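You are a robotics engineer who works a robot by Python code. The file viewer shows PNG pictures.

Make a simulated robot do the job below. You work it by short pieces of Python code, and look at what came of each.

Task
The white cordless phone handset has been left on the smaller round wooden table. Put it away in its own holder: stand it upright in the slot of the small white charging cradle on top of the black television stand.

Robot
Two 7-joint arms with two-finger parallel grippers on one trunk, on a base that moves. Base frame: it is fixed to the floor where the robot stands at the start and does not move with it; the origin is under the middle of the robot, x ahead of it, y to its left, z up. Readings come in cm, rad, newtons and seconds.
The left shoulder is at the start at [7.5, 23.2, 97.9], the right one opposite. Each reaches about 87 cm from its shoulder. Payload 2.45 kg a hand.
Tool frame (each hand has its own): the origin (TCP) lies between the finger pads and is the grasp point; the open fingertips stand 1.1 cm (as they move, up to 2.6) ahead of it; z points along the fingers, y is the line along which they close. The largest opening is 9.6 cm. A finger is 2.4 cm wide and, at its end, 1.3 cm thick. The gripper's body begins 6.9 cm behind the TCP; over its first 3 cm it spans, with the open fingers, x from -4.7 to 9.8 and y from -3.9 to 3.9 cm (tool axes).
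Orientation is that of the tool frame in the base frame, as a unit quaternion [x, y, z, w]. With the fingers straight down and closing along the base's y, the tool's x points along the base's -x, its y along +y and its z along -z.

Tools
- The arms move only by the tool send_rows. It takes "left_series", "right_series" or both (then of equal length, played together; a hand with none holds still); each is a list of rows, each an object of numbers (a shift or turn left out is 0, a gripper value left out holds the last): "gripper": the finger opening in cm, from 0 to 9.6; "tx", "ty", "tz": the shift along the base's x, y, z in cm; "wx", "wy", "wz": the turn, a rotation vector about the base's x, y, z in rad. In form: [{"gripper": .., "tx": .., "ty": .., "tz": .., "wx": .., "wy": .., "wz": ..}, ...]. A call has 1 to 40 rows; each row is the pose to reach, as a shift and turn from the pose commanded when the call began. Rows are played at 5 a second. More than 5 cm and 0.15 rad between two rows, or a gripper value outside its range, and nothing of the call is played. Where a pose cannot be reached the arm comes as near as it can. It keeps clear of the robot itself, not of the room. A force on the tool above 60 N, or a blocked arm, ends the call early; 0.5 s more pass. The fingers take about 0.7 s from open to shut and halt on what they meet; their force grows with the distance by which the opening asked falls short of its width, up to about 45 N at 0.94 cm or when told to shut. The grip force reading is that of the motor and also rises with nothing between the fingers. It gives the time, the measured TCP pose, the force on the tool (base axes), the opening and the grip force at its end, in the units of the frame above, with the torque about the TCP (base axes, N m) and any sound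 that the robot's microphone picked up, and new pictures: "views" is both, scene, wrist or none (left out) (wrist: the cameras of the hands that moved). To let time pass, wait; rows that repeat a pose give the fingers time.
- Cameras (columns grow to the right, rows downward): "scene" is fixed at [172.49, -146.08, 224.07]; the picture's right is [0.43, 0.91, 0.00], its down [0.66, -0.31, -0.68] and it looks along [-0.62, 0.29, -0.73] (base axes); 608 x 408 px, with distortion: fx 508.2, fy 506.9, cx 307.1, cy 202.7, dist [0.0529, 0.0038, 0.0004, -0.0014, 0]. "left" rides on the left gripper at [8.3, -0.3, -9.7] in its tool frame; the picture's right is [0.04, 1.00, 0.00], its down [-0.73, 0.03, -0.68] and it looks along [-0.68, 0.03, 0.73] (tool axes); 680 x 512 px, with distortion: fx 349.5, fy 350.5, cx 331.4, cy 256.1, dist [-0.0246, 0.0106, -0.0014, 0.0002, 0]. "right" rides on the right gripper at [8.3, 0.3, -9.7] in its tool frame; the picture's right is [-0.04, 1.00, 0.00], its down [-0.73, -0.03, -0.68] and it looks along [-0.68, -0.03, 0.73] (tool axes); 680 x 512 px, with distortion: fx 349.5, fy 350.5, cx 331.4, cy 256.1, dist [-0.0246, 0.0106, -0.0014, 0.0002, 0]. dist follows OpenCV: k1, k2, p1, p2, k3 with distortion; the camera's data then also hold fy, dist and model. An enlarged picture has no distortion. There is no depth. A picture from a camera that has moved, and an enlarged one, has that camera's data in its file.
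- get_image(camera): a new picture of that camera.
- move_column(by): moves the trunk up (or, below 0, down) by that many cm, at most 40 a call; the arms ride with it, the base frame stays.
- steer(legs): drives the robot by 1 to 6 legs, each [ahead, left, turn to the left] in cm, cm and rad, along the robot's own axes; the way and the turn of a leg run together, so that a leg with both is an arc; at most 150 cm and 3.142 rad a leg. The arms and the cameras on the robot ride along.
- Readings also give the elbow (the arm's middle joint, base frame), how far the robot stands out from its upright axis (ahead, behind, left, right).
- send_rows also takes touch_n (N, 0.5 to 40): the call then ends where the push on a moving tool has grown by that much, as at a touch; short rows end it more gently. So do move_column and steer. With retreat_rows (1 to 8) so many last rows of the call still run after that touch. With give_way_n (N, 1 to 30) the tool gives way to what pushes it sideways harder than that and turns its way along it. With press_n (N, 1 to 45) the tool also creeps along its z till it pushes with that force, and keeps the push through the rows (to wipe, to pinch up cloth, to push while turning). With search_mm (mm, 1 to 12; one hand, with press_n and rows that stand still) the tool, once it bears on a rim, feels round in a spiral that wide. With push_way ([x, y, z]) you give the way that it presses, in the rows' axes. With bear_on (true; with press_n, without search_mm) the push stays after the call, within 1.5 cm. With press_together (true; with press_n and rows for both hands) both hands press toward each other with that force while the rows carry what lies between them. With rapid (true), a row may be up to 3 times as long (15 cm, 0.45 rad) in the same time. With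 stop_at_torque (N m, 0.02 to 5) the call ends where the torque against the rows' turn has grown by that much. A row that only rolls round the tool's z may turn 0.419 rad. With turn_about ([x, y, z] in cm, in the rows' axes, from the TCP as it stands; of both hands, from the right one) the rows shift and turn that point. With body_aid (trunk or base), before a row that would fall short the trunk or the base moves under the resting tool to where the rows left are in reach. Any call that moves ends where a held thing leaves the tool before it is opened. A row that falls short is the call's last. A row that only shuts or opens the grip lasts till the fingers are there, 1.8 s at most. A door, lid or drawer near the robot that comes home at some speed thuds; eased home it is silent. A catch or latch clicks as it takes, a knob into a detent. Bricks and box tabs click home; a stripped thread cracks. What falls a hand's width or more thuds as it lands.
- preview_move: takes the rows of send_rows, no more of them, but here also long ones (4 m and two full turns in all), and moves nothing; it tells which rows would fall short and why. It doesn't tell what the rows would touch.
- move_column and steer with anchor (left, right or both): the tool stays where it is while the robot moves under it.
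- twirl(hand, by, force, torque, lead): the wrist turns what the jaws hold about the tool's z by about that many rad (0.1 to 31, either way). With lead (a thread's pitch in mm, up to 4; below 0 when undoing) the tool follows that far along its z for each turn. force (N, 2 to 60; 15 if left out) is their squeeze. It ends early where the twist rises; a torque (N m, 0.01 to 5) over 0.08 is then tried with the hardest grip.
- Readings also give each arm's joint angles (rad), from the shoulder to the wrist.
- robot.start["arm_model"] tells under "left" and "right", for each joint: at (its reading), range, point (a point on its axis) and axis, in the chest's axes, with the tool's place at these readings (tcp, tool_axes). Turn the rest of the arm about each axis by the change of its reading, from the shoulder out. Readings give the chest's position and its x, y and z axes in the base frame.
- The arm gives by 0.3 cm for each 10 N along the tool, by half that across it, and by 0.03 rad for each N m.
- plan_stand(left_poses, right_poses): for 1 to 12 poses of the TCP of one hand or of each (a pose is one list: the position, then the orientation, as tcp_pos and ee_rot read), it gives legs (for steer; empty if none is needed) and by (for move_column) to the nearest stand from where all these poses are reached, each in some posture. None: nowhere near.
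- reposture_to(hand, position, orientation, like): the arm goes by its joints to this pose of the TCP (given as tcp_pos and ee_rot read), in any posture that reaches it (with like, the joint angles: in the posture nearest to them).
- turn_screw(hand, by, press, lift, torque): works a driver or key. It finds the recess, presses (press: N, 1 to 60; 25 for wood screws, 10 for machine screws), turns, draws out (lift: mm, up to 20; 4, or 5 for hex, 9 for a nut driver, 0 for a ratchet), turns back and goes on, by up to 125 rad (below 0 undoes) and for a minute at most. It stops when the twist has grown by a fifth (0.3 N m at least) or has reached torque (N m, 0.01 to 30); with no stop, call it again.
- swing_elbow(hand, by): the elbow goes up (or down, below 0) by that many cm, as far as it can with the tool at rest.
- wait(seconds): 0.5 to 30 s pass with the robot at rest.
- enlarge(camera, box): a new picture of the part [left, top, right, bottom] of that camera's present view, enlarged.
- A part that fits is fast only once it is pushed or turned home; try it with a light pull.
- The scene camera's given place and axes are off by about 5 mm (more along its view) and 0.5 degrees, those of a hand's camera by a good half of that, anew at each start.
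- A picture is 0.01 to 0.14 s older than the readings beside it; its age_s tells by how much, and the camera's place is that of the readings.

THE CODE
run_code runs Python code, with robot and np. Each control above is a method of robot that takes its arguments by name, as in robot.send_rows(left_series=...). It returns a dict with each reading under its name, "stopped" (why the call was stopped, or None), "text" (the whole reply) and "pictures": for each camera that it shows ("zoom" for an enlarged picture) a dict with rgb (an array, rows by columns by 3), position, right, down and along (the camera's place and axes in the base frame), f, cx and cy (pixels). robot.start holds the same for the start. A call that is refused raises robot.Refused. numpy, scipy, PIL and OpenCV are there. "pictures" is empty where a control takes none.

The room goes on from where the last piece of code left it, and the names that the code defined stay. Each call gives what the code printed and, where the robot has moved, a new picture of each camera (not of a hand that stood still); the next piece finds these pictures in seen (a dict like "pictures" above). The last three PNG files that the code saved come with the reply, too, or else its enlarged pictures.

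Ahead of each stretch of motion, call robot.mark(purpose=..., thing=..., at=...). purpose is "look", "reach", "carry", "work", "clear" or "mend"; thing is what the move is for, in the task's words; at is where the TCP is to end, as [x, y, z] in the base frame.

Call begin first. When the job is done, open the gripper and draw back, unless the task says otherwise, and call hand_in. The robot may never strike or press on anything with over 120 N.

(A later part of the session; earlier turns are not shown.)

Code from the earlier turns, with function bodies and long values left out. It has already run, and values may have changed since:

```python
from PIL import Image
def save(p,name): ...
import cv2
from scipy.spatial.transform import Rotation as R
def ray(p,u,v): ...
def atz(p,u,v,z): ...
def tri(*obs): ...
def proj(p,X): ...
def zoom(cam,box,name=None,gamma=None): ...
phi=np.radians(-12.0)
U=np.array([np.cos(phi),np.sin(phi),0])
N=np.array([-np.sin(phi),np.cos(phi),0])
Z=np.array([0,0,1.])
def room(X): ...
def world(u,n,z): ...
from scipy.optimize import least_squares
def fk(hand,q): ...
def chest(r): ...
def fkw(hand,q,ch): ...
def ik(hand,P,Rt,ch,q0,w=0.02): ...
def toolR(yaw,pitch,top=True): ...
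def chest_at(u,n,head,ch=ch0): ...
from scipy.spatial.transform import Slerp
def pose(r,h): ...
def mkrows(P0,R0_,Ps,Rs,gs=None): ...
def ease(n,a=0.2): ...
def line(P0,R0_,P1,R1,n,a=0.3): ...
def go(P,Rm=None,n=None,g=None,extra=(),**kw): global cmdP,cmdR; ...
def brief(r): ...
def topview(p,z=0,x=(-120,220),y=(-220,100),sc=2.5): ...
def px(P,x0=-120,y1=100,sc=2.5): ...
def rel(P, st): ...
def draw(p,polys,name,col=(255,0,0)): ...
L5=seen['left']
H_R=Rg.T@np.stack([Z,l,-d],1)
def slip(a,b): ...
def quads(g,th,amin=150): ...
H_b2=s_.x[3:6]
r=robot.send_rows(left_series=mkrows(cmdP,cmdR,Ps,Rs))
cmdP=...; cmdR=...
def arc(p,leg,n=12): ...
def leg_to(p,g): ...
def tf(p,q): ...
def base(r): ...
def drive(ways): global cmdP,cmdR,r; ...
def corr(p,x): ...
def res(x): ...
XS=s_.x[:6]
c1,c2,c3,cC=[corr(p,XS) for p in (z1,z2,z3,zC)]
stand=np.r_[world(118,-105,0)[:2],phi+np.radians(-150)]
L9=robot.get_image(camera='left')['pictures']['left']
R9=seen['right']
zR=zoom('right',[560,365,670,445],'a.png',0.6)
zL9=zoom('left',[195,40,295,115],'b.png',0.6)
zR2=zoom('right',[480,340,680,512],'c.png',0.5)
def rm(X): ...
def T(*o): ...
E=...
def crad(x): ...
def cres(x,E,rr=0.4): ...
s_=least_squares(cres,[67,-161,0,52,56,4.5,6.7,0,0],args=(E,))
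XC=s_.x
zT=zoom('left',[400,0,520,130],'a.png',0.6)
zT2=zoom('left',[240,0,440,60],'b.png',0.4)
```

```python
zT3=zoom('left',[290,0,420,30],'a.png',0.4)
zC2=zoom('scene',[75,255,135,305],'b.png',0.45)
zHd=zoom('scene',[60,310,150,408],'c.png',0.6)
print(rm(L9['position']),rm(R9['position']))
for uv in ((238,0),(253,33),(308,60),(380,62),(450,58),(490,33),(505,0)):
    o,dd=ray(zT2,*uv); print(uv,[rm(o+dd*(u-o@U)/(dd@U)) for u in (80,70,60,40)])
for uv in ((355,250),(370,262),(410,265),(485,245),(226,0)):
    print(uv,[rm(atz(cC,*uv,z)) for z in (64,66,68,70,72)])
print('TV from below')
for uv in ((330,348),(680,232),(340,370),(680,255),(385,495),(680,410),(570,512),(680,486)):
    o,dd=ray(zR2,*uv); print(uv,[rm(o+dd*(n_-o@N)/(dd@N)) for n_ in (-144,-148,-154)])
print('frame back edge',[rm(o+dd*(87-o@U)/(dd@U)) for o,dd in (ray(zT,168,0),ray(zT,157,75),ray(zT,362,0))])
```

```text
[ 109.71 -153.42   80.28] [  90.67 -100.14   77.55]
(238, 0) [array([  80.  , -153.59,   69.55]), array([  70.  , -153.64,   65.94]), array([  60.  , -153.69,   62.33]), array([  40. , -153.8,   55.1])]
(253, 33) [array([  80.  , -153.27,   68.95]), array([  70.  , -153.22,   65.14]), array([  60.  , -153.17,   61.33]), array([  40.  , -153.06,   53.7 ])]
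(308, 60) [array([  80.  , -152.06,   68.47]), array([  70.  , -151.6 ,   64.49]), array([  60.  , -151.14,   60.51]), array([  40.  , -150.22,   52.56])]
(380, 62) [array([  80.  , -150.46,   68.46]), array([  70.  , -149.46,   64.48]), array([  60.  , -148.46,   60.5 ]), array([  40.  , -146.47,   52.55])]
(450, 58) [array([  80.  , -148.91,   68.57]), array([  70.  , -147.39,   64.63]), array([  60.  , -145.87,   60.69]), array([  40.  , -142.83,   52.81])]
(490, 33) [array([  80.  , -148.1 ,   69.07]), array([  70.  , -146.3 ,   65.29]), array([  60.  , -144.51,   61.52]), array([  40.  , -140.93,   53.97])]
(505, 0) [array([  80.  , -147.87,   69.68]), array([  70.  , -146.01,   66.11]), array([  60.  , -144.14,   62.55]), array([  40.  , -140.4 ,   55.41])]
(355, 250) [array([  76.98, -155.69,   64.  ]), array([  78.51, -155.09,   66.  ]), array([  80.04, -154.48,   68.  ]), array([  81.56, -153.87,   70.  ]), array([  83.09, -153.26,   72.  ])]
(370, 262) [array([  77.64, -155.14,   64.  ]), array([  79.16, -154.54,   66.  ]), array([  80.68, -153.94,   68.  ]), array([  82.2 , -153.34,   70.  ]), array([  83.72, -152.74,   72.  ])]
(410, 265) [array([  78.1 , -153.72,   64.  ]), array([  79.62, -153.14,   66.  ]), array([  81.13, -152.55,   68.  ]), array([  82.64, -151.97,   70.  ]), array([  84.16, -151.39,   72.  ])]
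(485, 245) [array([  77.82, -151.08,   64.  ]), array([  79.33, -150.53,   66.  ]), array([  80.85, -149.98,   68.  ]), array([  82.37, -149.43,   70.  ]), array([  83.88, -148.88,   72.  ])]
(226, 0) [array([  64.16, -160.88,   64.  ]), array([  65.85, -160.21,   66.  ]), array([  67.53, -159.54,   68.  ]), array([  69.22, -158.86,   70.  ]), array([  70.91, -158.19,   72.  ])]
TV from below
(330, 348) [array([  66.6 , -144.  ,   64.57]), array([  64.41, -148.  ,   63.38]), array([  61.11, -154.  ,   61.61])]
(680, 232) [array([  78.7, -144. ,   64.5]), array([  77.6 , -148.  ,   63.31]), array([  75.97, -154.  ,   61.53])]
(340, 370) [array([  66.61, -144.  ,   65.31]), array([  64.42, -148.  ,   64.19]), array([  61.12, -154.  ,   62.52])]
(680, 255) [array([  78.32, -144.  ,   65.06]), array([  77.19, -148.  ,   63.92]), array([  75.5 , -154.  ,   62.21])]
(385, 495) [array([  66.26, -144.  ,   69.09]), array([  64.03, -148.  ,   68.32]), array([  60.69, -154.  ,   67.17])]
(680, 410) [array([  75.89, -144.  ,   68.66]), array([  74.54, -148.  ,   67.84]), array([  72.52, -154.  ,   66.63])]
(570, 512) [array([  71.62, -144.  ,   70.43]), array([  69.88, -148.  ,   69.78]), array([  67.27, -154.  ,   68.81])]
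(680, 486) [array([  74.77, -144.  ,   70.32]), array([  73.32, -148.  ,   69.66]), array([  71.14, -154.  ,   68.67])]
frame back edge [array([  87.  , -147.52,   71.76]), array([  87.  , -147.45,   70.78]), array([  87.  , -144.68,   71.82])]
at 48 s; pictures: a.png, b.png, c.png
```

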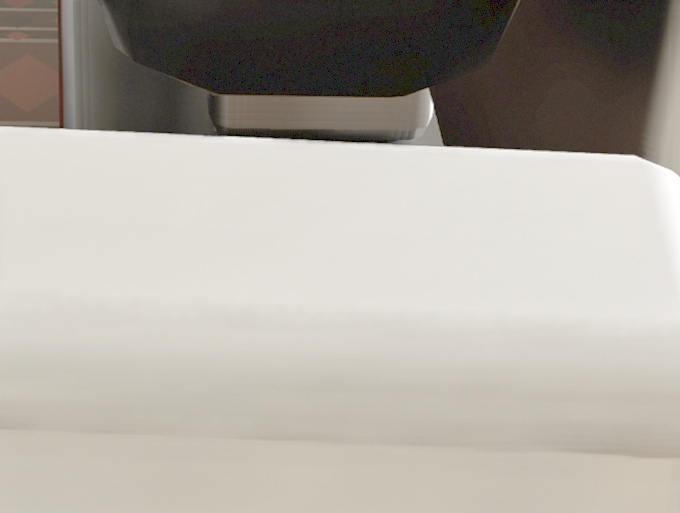

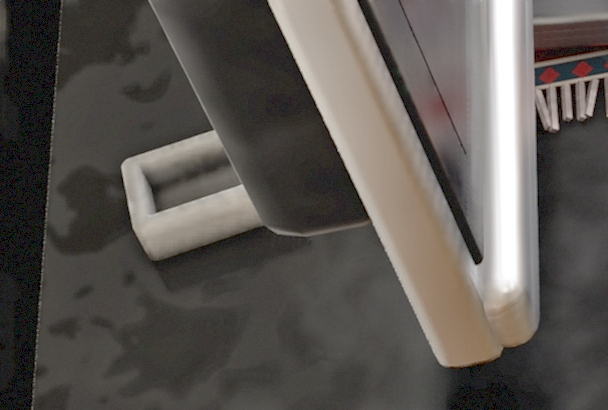

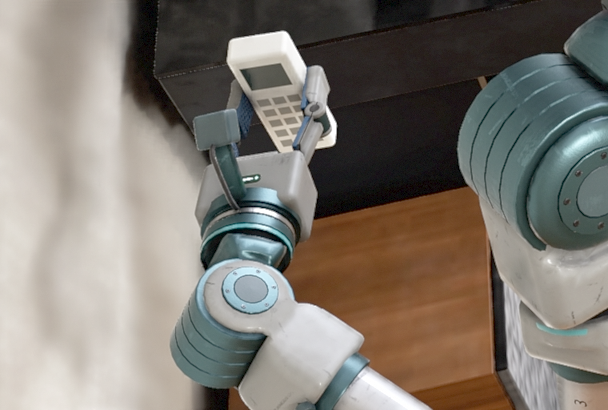

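```python
c,A,h=crad(XC)
for rr in (0.25,0.4):
    out=[]
    for p,pts,ax,k,sg in ((zL9,[(260,253),(360,243.5)],1,0,1),(zR,[(335,281),(480,304)],1,0,1),(zR,[(285,284),(215,318)],0,1,1),(cC,[(220,236),(322,203)],1,0,1)):
        for u,v in pts:
            o,dd=ray(p,u,v)
            if p is cC: o=o+XC[7]*p['right']+XC[8]*p['down']
            nn=np.cross(dd,A[:,ax]); nn/=np.linalg.norm(nn); nn*=np.sign(nn[2])
            t=((o-c-Z*(h[2]-rr))@nn-rr)/(A[:,k]@nn); out.append(round(float(t-rr),2))
    print('inner half sizes',rr,out)
def handpts(op=4.4):
    P=[]
    for z in np.linspace(-6.9,-12.3,7):
        for x in np.linspace(-3.3,3.3,5):
            for y in (-3.9,3.9): P.append((x,y,z))
    for z in np.linspace(-12.3,-15.3,4):
        for a in np.linspace(0,6.28,17): P.append((4*np.cos(a),4*np.sin(a),z))
    for x in (-4,0,4):
        for a in np.linspace(0,6.28,17): P.append((x,4.5*np.cos(a),-20.6+4.5*np.sin(a)))
    for x in (-1.4,1.4):
        for y in (-1,1): P+= [(x,y*(op/2+2.25),-2.6),(x,y*(op/2+1.3),2.4)]
    for x in (7,10.5):
        for y in (-2,1.5): P+=[(x,y,-9),(x,y,-12.5)]
    return np.array(P)
Pt,Rt=pose(r,'left'); pz=corr(zHd,XS); im=(255*(zHd['rgb']/255.)**0.6).astype(np.uint8)
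for u,v in proj(pz,Pt+handpts()@Rt.T): cv2.circle(im,(int(u),int(v)),2,(255,0,0),-1)
Image.fromarray(im).save('a.png')
def clear(P,Rm,op=4.4):
    W=P+handpts(op)@Rm.T; u=W@U; n_=W@N; z=W[:,2]
    def box(u1,n0,z0,rr):
        q=np.stack([u-(u1-rr),(n0+0.019*(u-80)+rr)-n_,(z0+rr)-z],1); return (np.linalg.norm(np.maximum(q,0),axis=1)+np.minimum(q.max(1),0)-rr).min()
    return np.array([box(82,-153.65,69,1.2),box(87.5,-147.7,64.5,0.5),n_.min()+171])
def held(yaw):  # tool orientation with the handset upright, its face turned by yaw from the room's u axis
    return R.from_rotvec([0,0,phi+yaw]).as_matrix()@HR.T
HR=H_R@R.from_rotvec([0,np.radians(-0.3),np.radians(0.4)]).as_matrix(); HB=H_b2.copy()
for yw in (12,10,9,8):
    Rm=held(np.radians(yw)); print(yw,[clear(world(XC[0],XC[1],zb)-Rm@HB,Rm) for zb in (58,57,54.3)])
ywp=np.radians(8.5); Rh=held(ywp); Ph=world(XC[0],XC[1],58.0)-Rh@HB; print(rm(Ph),Ph)
n=24; s=ease(n,0.25); sl=Slerp([0,1],R.from_matrix([cmdR,Rh]))
cp=[cmdP,world(96,-164,68),world(82,-163,67.5),Ph]
Ps=[(1-k)**3*cp[0]+3*k*(1-k)**2*cp[1]+3*k*k*(1-k)*cp[2]+k**3*cp[3] for k in s]; Rs=list(sl(np.clip(s**2,0,1)).as_matrix())
ch=chest(r); q=np.array(r['left_joint angles'])
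for i,(P,Rm) in enumerate(zip(Ps,Rs)):
    q,e=ik('left',P,Rm,ch,q)
    if i%2: print(i,rm(P),clear(P,Rm),round(e,2),q,'el',rm(fkw('left',q,ch)[2][3]))
rows_in=mkrows(cmdP,cmdR,Ps,Rs)
print(robot.preview_move(left_series=rows_in)['text'])
```

```text
inner half sizes 0.25 [1.68, 1.69, 1.6, 1.69, 2.83, 2.85, 1.53, 1.61]
inner half sizes 0.4 [1.57, 1.58, 1.5, 1.58, 2.71, 2.73, 1.45, 1.53]
12 [array([0.26, 4.46, 6.62]), array([0.58, 4.46, 6.62]), array([0.84, 4.46, 6.62])]
10 [array([0.78, 5.23, 6.5 ]), array([1.03, 5.23, 6.5 ]), array([1.24, 5.23, 6.5 ])]
9 [array([1.04, 5.62, 6.42]), array([1.26, 5.62, 6.42]), array([1.45, 5.62, 6.42])]
8 [array([1.31, 6.01, 6.33]), array([1.49, 6.01, 6.33]), array([1.66, 6.01, 6.33])]
[  69.22 -160.53   66.83] [  34.33 -171.41   66.83]
1 [ 101.92 -153.49   69.81] [17.41 12.28 12.04] 0.0 [-0.08  0.25  0.56  2.18  1.46 -1.11  2.18] el [ 140.32 -130.38   65.03]
3 [ 100.75 -155.16   69.51] [16.25 11.68 10.39] 0.0 [-0.02  0.27  0.54  2.12  1.45 -1.11  2.18] el [ 139.19 -132.01   64.84]
5 [  98.53 -157.48   69.07] [14.11 10.9   8.16] 0.0 [ 0.06  0.3   0.5   2.03  1.43 -1.1   2.18] el [ 137.15 -134.29   64.64]
7 [  95.45 -159.57   68.61] [11.5  10.28  6.26] 0.0 [ 0.17  0.32  0.45  1.93  1.38 -1.08  2.18] el [ 134.47 -136.37   64.53]
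9 [  91.97 -160.98   68.23] [ 8.87 10.18  5.15] 0.0 [ 0.26  0.31  0.38  1.84  1.33 -1.05  2.18] el [ 131.58 -137.83   64.52]
11 [  88.19 -161.8    67.91] [ 6.55 10.37  4.72] 0.0 [ 0.36  0.29  0.32  1.76  1.25 -1.01  2.2 ] el [ 128.5  -138.73   64.63]
13 [  84.16 -162.12   67.63] [ 5.35 10.03  4.49] 0.0 [ 0.45  0.25  0.26  1.68  1.17 -0.96  2.22] el [ 125.28 -139.14   64.86]
15 [  79.96 -162.02   67.38] [4.03 9.77 4.65] 0.0 [ 0.53  0.21  0.2   1.6   1.08 -0.91  2.24] el [ 121.95 -139.12   65.28]
17 [  75.67 -161.59   67.16] [3.39 9.03 5.16] 0.0 [ 0.61  0.15  0.16  1.51  0.99 -0.84  2.26] el [ 118.55 -138.75   65.94]
19 [  72.07 -161.05   66.98] [2.46 7.58 5.78] 0.0 [ 0.68  0.09  0.13  1.42  0.91 -0.78  2.28] el [ 115.7  -138.24   66.72]
21 [  69.93 -160.66   66.87] [1.49 6.18 6.22] 0.0 [ 0.72  0.06  0.11  1.36  0.86 -0.74  2.29] el [ 114.   -137.88   67.31]
23 [  69.22 -160.53   66.83] [1.18 5.82 6.37] 0.0 [ 0.73  0.05  0.11  1.34  0.84 -0.73  2.29] el [ 113.44 -137.75   67.53]
every row is in reach
at 48 s; pictures: scene, a.png
```

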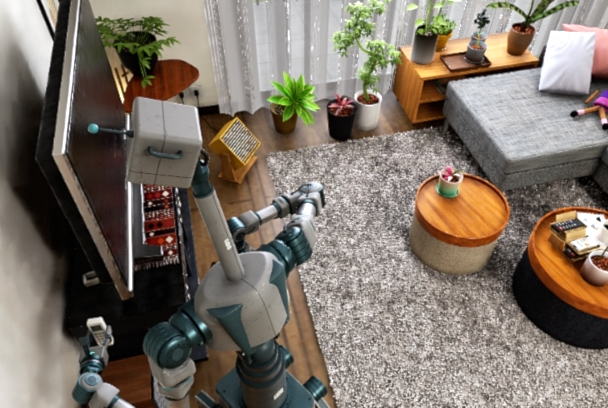

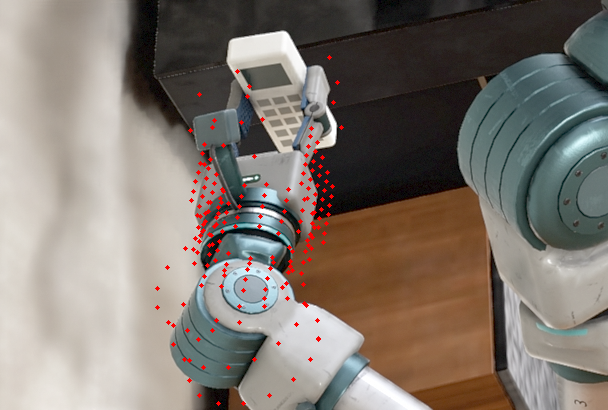

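```python
n=18; s=0.8*ease(n,0.25)
Ps=[(1-k)**3*cp[0]+3*k*(1-k)**2*cp[1]+3*k*k*(1-k)*cp[2]+k**3*cp[3] for k in s]; Rs=list(sl(np.clip(s**2,0,1)).as_matrix())
robot.mark(purpose='carry',thing='white cordless phone handset',at=[34.3,-171.4,63.1])
r=robot.send_rows(left_series=mkrows(cmdP,cmdR,Ps,Rs)); brief(r)
if r['stopped'] is None: cmdP,cmdR=Ps[-1].copy(),Rs[-1].copy()
else: cmdP,cmdR=pose(r,'left')
Pt,Rt=pose(r,'left'); print('err',Pt-cmdP,np.degrees(R.from_matrix(Rt@cmdR.T).as_rotvec()),'bottom',rm(Pt+Rt@HB))
def boxpolys(c,A,h):
    q=[(-1,-1),(1,-1),(1,1),(-1,1)]
    return [[c+A@(h*np.array([a,b,z])) for a,b in q] for z in (-1,1)]
def over(cam,box,name,gamma=0.6):
    z=zoom(cam,box); im=(255*(z['rgb']/255.)**gamma).astype(np.uint8); Pt,Rt=pose(r,'left')
    for polys,col in ((boxpolys(*crad(XC)),(255,0,0)),(boxpolys(Pt+Rt@(HB+HR[:,2]*2),Rt@HR,np.array([1.1,2.22,2])),(0,255,0))):
        for poly in polys: cv2.polylines(im,[np.round(proj(z,poly)*16).astype(np.int32)],True,col,1,cv2.LINE_AA,4)
    Image.fromarray(im).save(name); return z
zRa=over('right',[550,330,680,460],'a.png'); zLa=over('left',[210,180,450,360],'b.png'); zoom('scene',[55,240,175,350],'c.png',0.6)
```

```text
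stopped None
time_s 53.0
left_tcp_pos [41.86, -174.43, 67.49]
left_ee_rot [0.051, 0.789, 0.042, -0.611]
left_force [-0.5, -0.2, -1.2]
left_torque [0.0, -0.03, 0.02]
left_opening 4.39
left_grip_force 45.0
left_joint angles [0.569, 0.173, 0.164, 1.543, 1.028, -0.848, 2.248]
left_elbow [88.7, -160.81, 66.68]
right_tcp_pos [60.02, -119.53, 67.9]
right_elbow [56.05, -87.62, 86.88]
robot x, y, heading [97.7, -126.06, -2.78]
stands out [73.1, 31.2, 41.9, 57.0]
chest position [91.82, -128.03, 98.3]
err [ 0.21 -0.21  0.27] [ 0.15 -0.08  0.1 ] bottom [  75.22 -162.01   58.66]
at 53 s; pictures: scene, left, a.png, b.png, c.png
```

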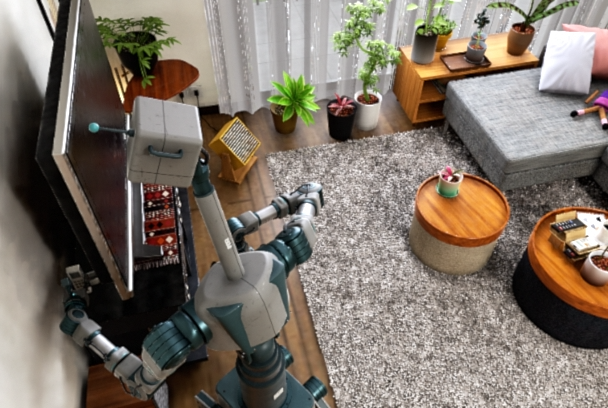

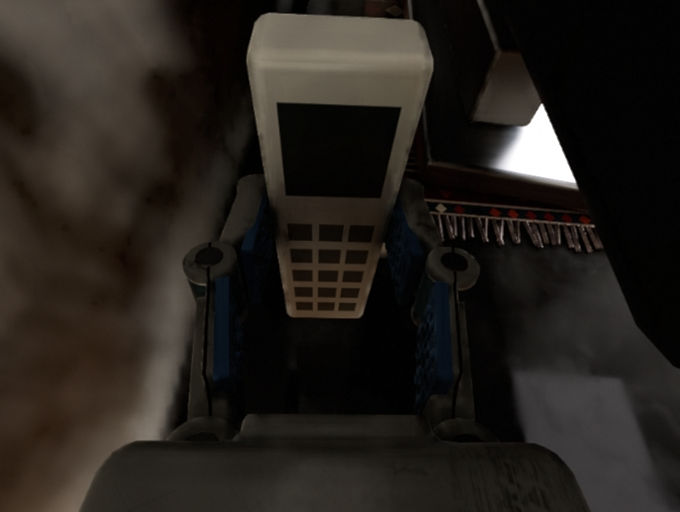

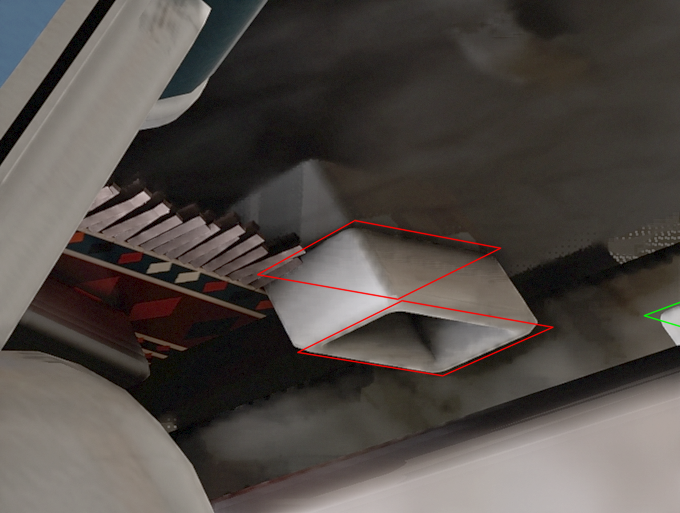

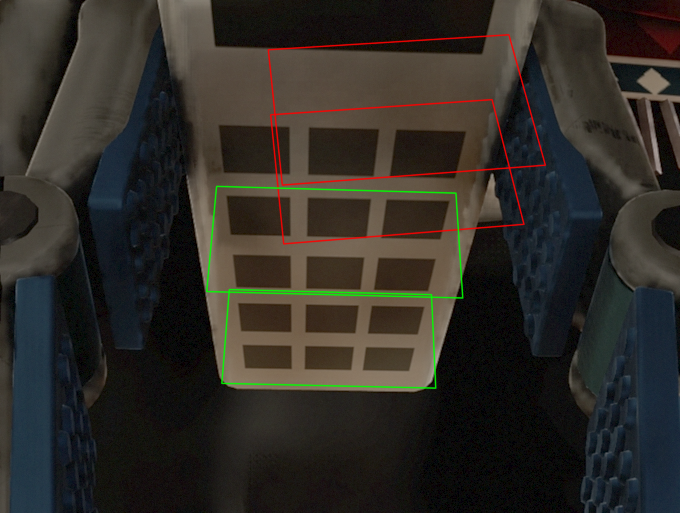

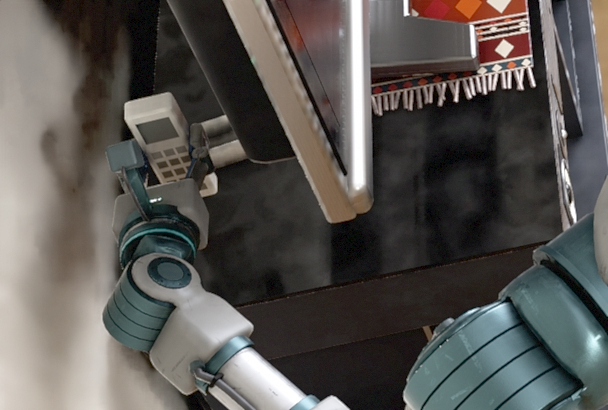

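```python
La=seen['left']
for uv in ((520,55),(580,190),(637,318),(679,370)):
    o,dd=ray(La,*uv); print(uv,[rm(o+dd*(n_-o@N)/(dd@N)) for n_ in (-153.7,)])
cmdP,cmdR=pose(r,'left')
Ph=world(XC[0],XC[1],57.8)-Rh@HB
r=go(Ph,Rh,n=8,touch_n=3); brief(r)
Pt,Rt=pose(r,'left'); print('err',Pt-cmdP,np.degrees(R.from_matrix(Rt@cmdR.T).as_rotvec()),'bottom',rm(Pt+Rt@HB),clear(Pt,Rt))
zRa=over('right',[560,360,680,450],'a.png'); zLa=over('left',[240,250,420,385],'b.png',0.45); zoom('scene',[55,240,175,350],'c.png',0.6)
```

```text
(520, 55) [array([  66.35, -153.7 ,   69.2 ])]
(580, 190) [array([  75.51, -153.7 ,   69.47])]
(637, 318) [array([  80.19, -153.7 ,   69.63])]
(679, 370) [array([  81.66, -153.7 ,   70.13])]
stopped None
time_s 57.0
left_tcp_pos [34.29, -171.32, 66.68]
left_ee_rot [0.026, 0.791, 0.019, -0.611]
left_force [0.1, 0.9, -1.8]
left_torque [-0.04, -0.03, -0.03]
left_opening 4.39
left_grip_force 44.9
left_joint angles [0.714, 0.045, 0.103, 1.346, 0.852, -0.707, 2.272]
left_elbow [82.66, -158.05, 68.2]
right_tcp_pos [60.02, -119.53, 67.9]
right_elbow [55.82, -87.65, 86.91]
robot x, y, heading [97.71, -126.06, -2.78]
stands out [78.9, 31.2, 35.1, 57.0]
chest position [91.78, -128.01, 98.3]
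err [-0.04  0.09  0.05] [-0.32 -0.1   0.04] bottom [  67.21 -160.72   57.85] [1.06 5.68 6.47]
at 57 s; pictures: scene, left, a.png, b.png, c.png
```

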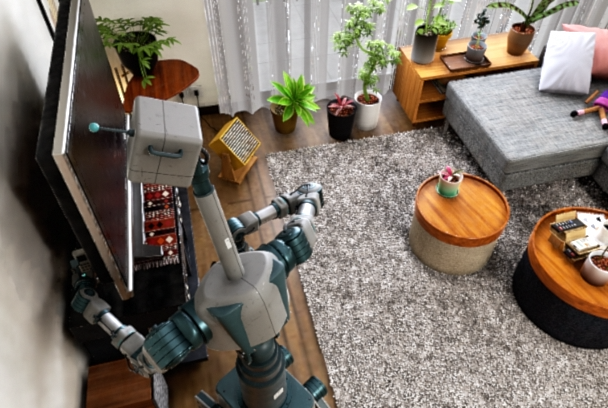

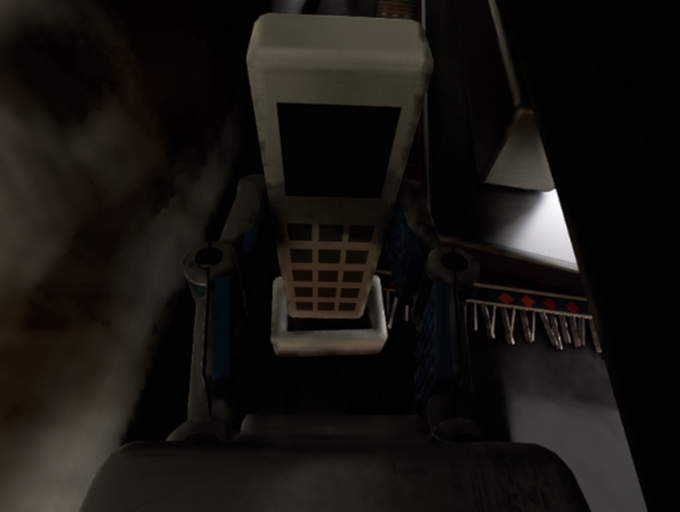

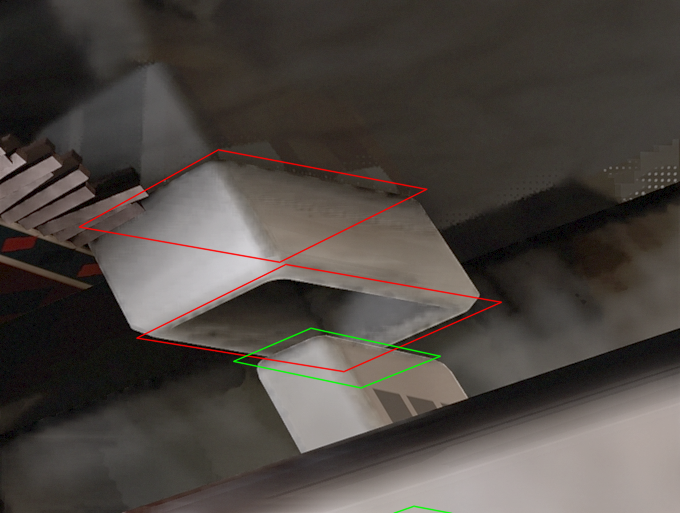

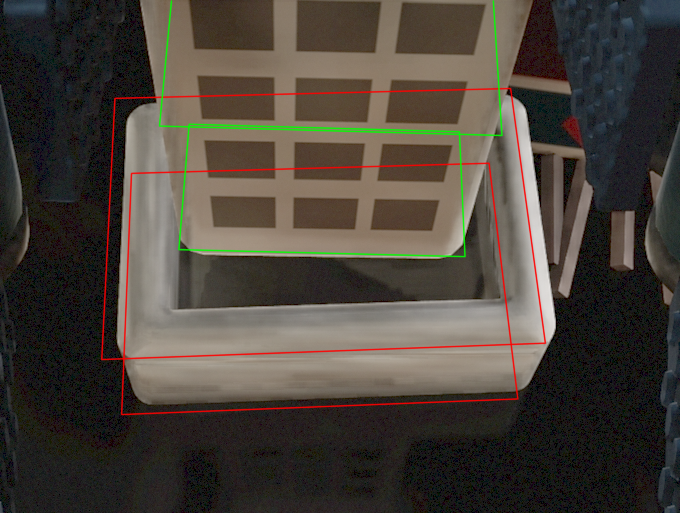

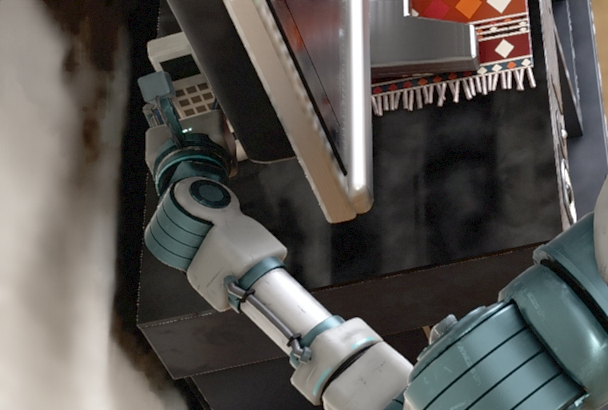

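```python
E2=[(zLa,[(124.5,130),(117,330)],0,(0,-1,1)),(zLa,[(528,120),(554,315)],0,(0,1,1)),(zLa,[(160,404),(505,391.5)],1,(1,0,-1)),(zLa,[(150,103),(512,95)],1,(-1,0,1))]
def f(x):
    y=XC.copy(); y[:3]=x[:3]; y[3:5]+=x[3]; return cres(y,E2)+[x[3]/0.1]
s_=least_squares(f,np.r_[XC[:3],0]); print(s_.x,np.degrees(s_.x[2]),s_.fun)
XC[:3]=s_.x[:3]; XC[3:5]+=s_.x[3]
print('slot near corners',rm(atz(zLa,170,309,56.6)),rm(atz(zLa,507,298,56.6)))
print(slip(L5,seen['left']))
tgt=np.array([XC[0]-0.08,XC[1]-0.03])
assert np.linalg.norm(tgt-[67.21,-160.72])<0.5
Pt,Rt=pose(r,'left'); dxy=world(*tgt,0)-(Pt+Rt@HB)*[1,1,0]; print(dxy)
dz=[-0.3,-0.7,-1.1,-1.5,-1.9,-2.3,-2.6,-2.85,-3.05,-3.25,-3.45,-3.65,-3.85,-4.05]
rows=[dict(tx=float(dxy[0]),ty=float(dxy[1]),tz=z) for z in dz]
r=robot.send_rows(left_series=rows,touch_n=3); brief(r)
cmdP,cmdR=pose(r,'left'); print('bottom',rm(cmdP+cmdR@HB),clear(cmdP,cmdR))
zRb=over('right',[560,360,680,450],'a.png'); zLb=over('left',[240,230,420,365],'b.png',0.45)
```

```text
[  67.21 -160.53    0.2     0.11] 11.7385521382548 [ 1.3   0.66  1.2   0.79 -0.28 -0.26 -0.23 -0.35  0.4  -0.55  1.08]
slot near corners [  69.15 -162.86   56.6 ] [  68.04 -157.51   56.6 ]
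[(0, 0, 0.87), (0, 0, 0.95)]
[-0.05  0.17  0.  ]
stopped stopped in row 11 (left hand): the force on the tool changed by as much as was asked; the commanded pose now lies on the row's line, as far along as the tool got
time_s 59.6
left_tcp_pos [34.09, -171.2, 63.73]
left_ee_rot [0.024, 0.791, 0.021, -0.611]
left_force [-0.1, -0.7, 1.4]
left_torque [0.06, 0.03, 0.01]
left_opening 4.39
left_grip_force 44.4
left_joint angles [0.709, 0.045, 0.099, 1.258, 0.942, -0.646, 2.164]
left_elbow [82.75, -157.74, 68.01]
right_tcp_pos [60.03, -119.52, 67.9]
right_elbow [55.82, -87.65, 86.91]
robot x, y, heading [97.71, -126.06, -2.78]
stands out [79.0, 31.2, 35.0, 57.0]
chest position [91.81, -127.99, 98.3]
bottom [  66.98 -160.6    54.9 ] [1.27 5.58 6.53]
at 60 s; pictures: scene, left, a.png, b.png
```

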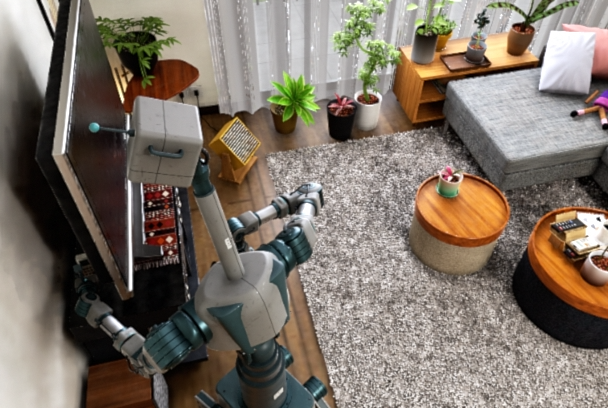

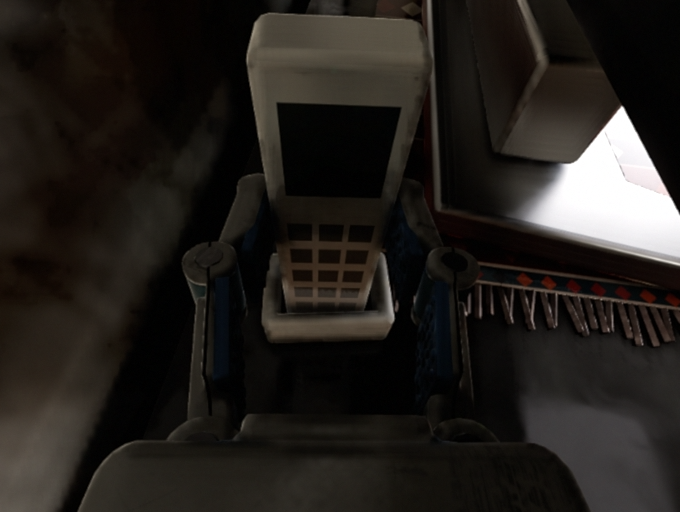

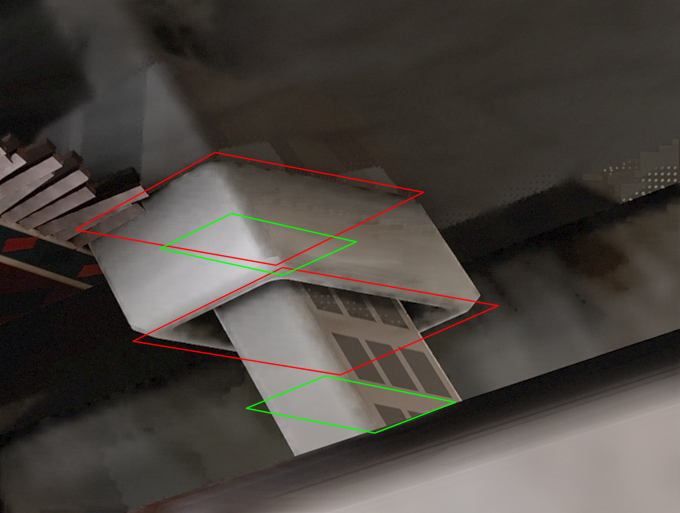

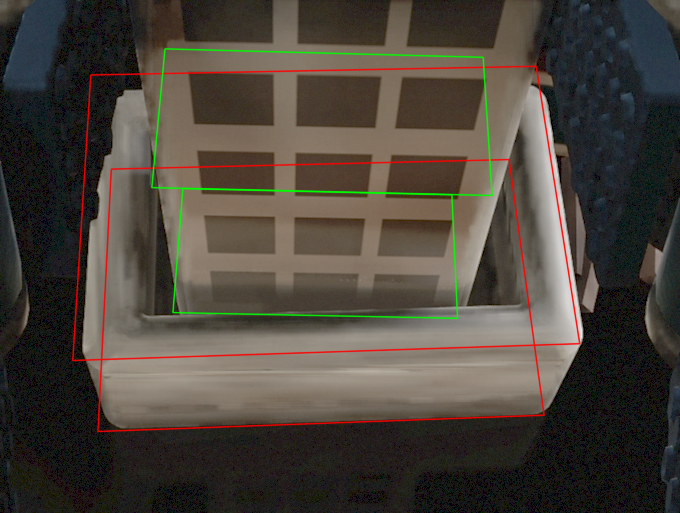

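```python
b=-cmdR[:,2]*[1,1,0]; b/=np.linalg.norm(b)
Pend=world(92,-160.5,65.5); Rend=held(np.radians(2))
cp=[cmdP,cmdP+7*b,world(80,-161.5,64.2),Pend]; s=ease(15,0.3); sl=Slerp([0,1],R.from_matrix([cmdR,Rend]))
Ps=[(1-k)**3*cp[0]+3*k*(1-k)**2*cp[1]+3*k*k*(1-k)*cp[2]+k**3*cp[3] for k in s]; Rs=list(sl(np.clip(s,0,1)).as_matrix())
cl=np.array([clear(P,Rm,6.6) for P,Rm in zip(Ps,Rs)]); print(cl.min(0)); assert cl.min()>1
robot.mark(purpose='clear',thing='white cordless phone handset',at=[float(v) for v in Pend.round(1)])
rows=[dict(gripper=5.4),dict(gripper=6.6)]+mkrows(cmdP,cmdR,Ps,Rs)
r=robot.send_rows(left_series=rows); print(r['text'])
zRc=zoom('right',[560,360,680,450],'a.png',0.6); zLc=zoom('left',[200,0,460,240],'b.png',0.55); zSc=zoom('scene',[55,240,135,300],'c.png',0.6)
```

```text
[1.23 5.62 4.79]
time_s: 64.0
left_tcp_pos: [56.84, -175.85, 65.54]
left_ee_rot: [0.067, 0.789, 0.054, -0.609]
left_force: [-0.5, -0.4, 0.2]
left_torque: [-0.01, 0.03, 0.02]
left_opening: 6.61
left_grip_force: 0.0
left_joint angles: [0.197, 0.276, 0.356, 1.834, 1.311, -0.948, 2.14]
left_elbow: [101.61, -160.13, 64.94]
right_tcp_pos: [60.03, -119.53, 67.9]
right_ee_rot: [0.984, 0.176, -0.002, -0.002]
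right_force: [0.2, -0.1, 0.7]
right_torque: [0.02, -0.04, -0.01]
right_opening: 9.59
right_grip_force: 0.1
right_joint angles: [1.258, 0.984, -1.325, 2.491, -1.963, 1.667, -1.695]
right_elbow: [56.0, -87.97, 86.99]
left joints allow a turn about the tool's z of: [5.061, -2.618]
trunk travel left (down, up): [-15.1, 41.5]
robot x, y, heading: [97.71, -126.06, -2.78]
stands out: [59.8, 31.3, 49.3, 57.0]
chest position: [91.94, -128.15, 98.36]
chest axes: [[-0.9037, -0.3329, -0.2691], [0.3463, -0.9381, -0.0021], [-0.2518, -0.0951, 0.9631]]
at 64 s; pictures: scene, left, a.png, b.png, c.png
```

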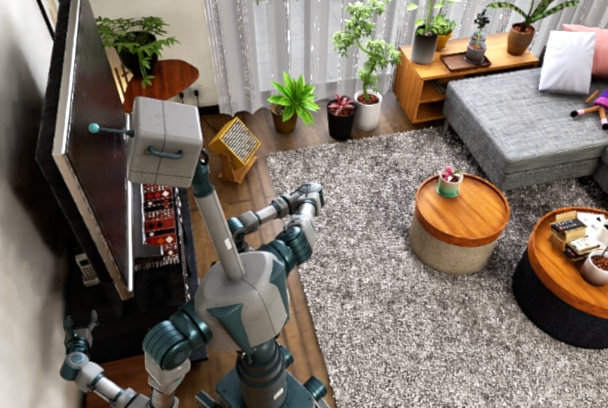

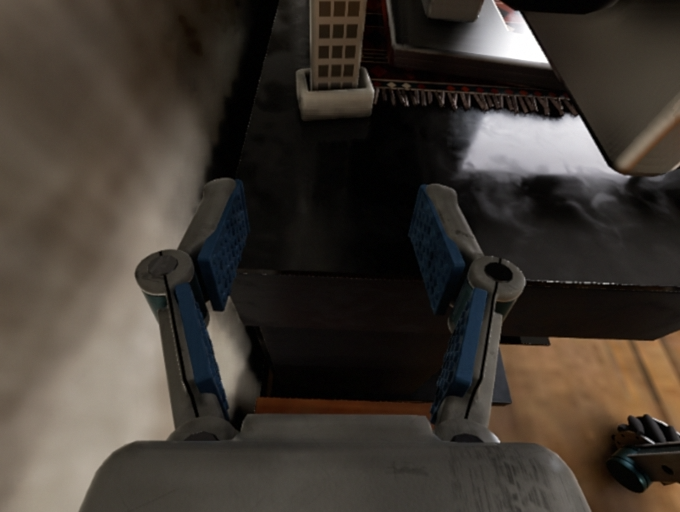

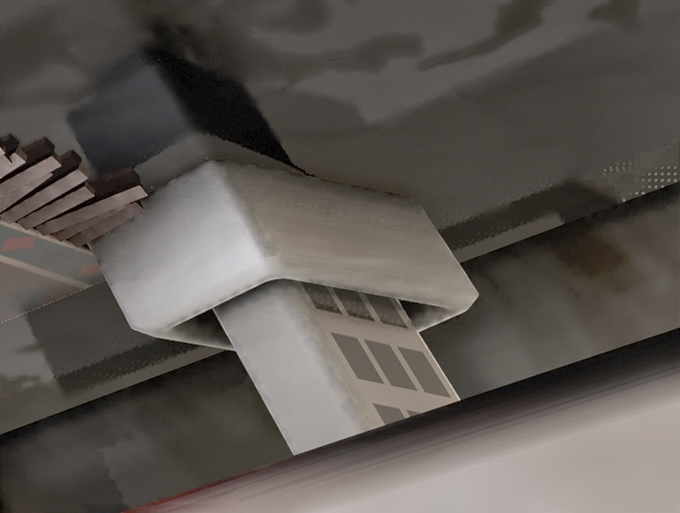

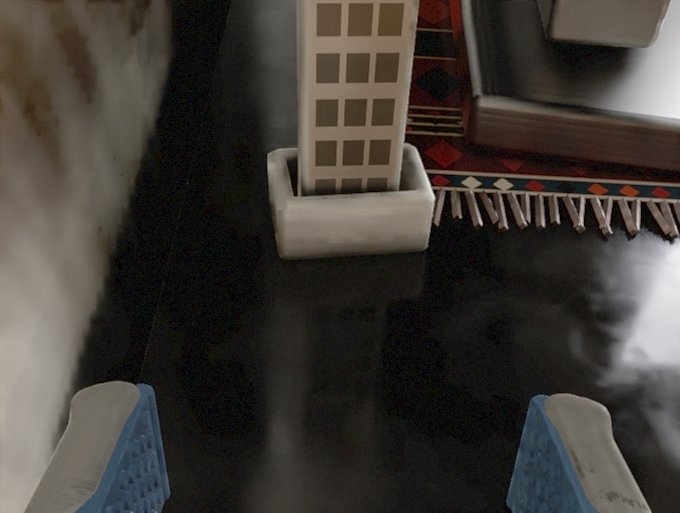

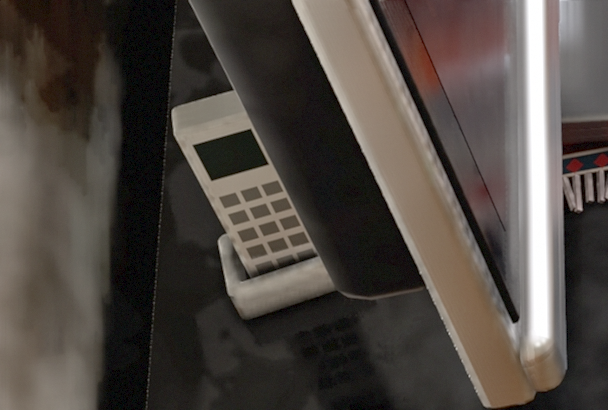

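Request:
hand_in()

```text
Handed in.
```

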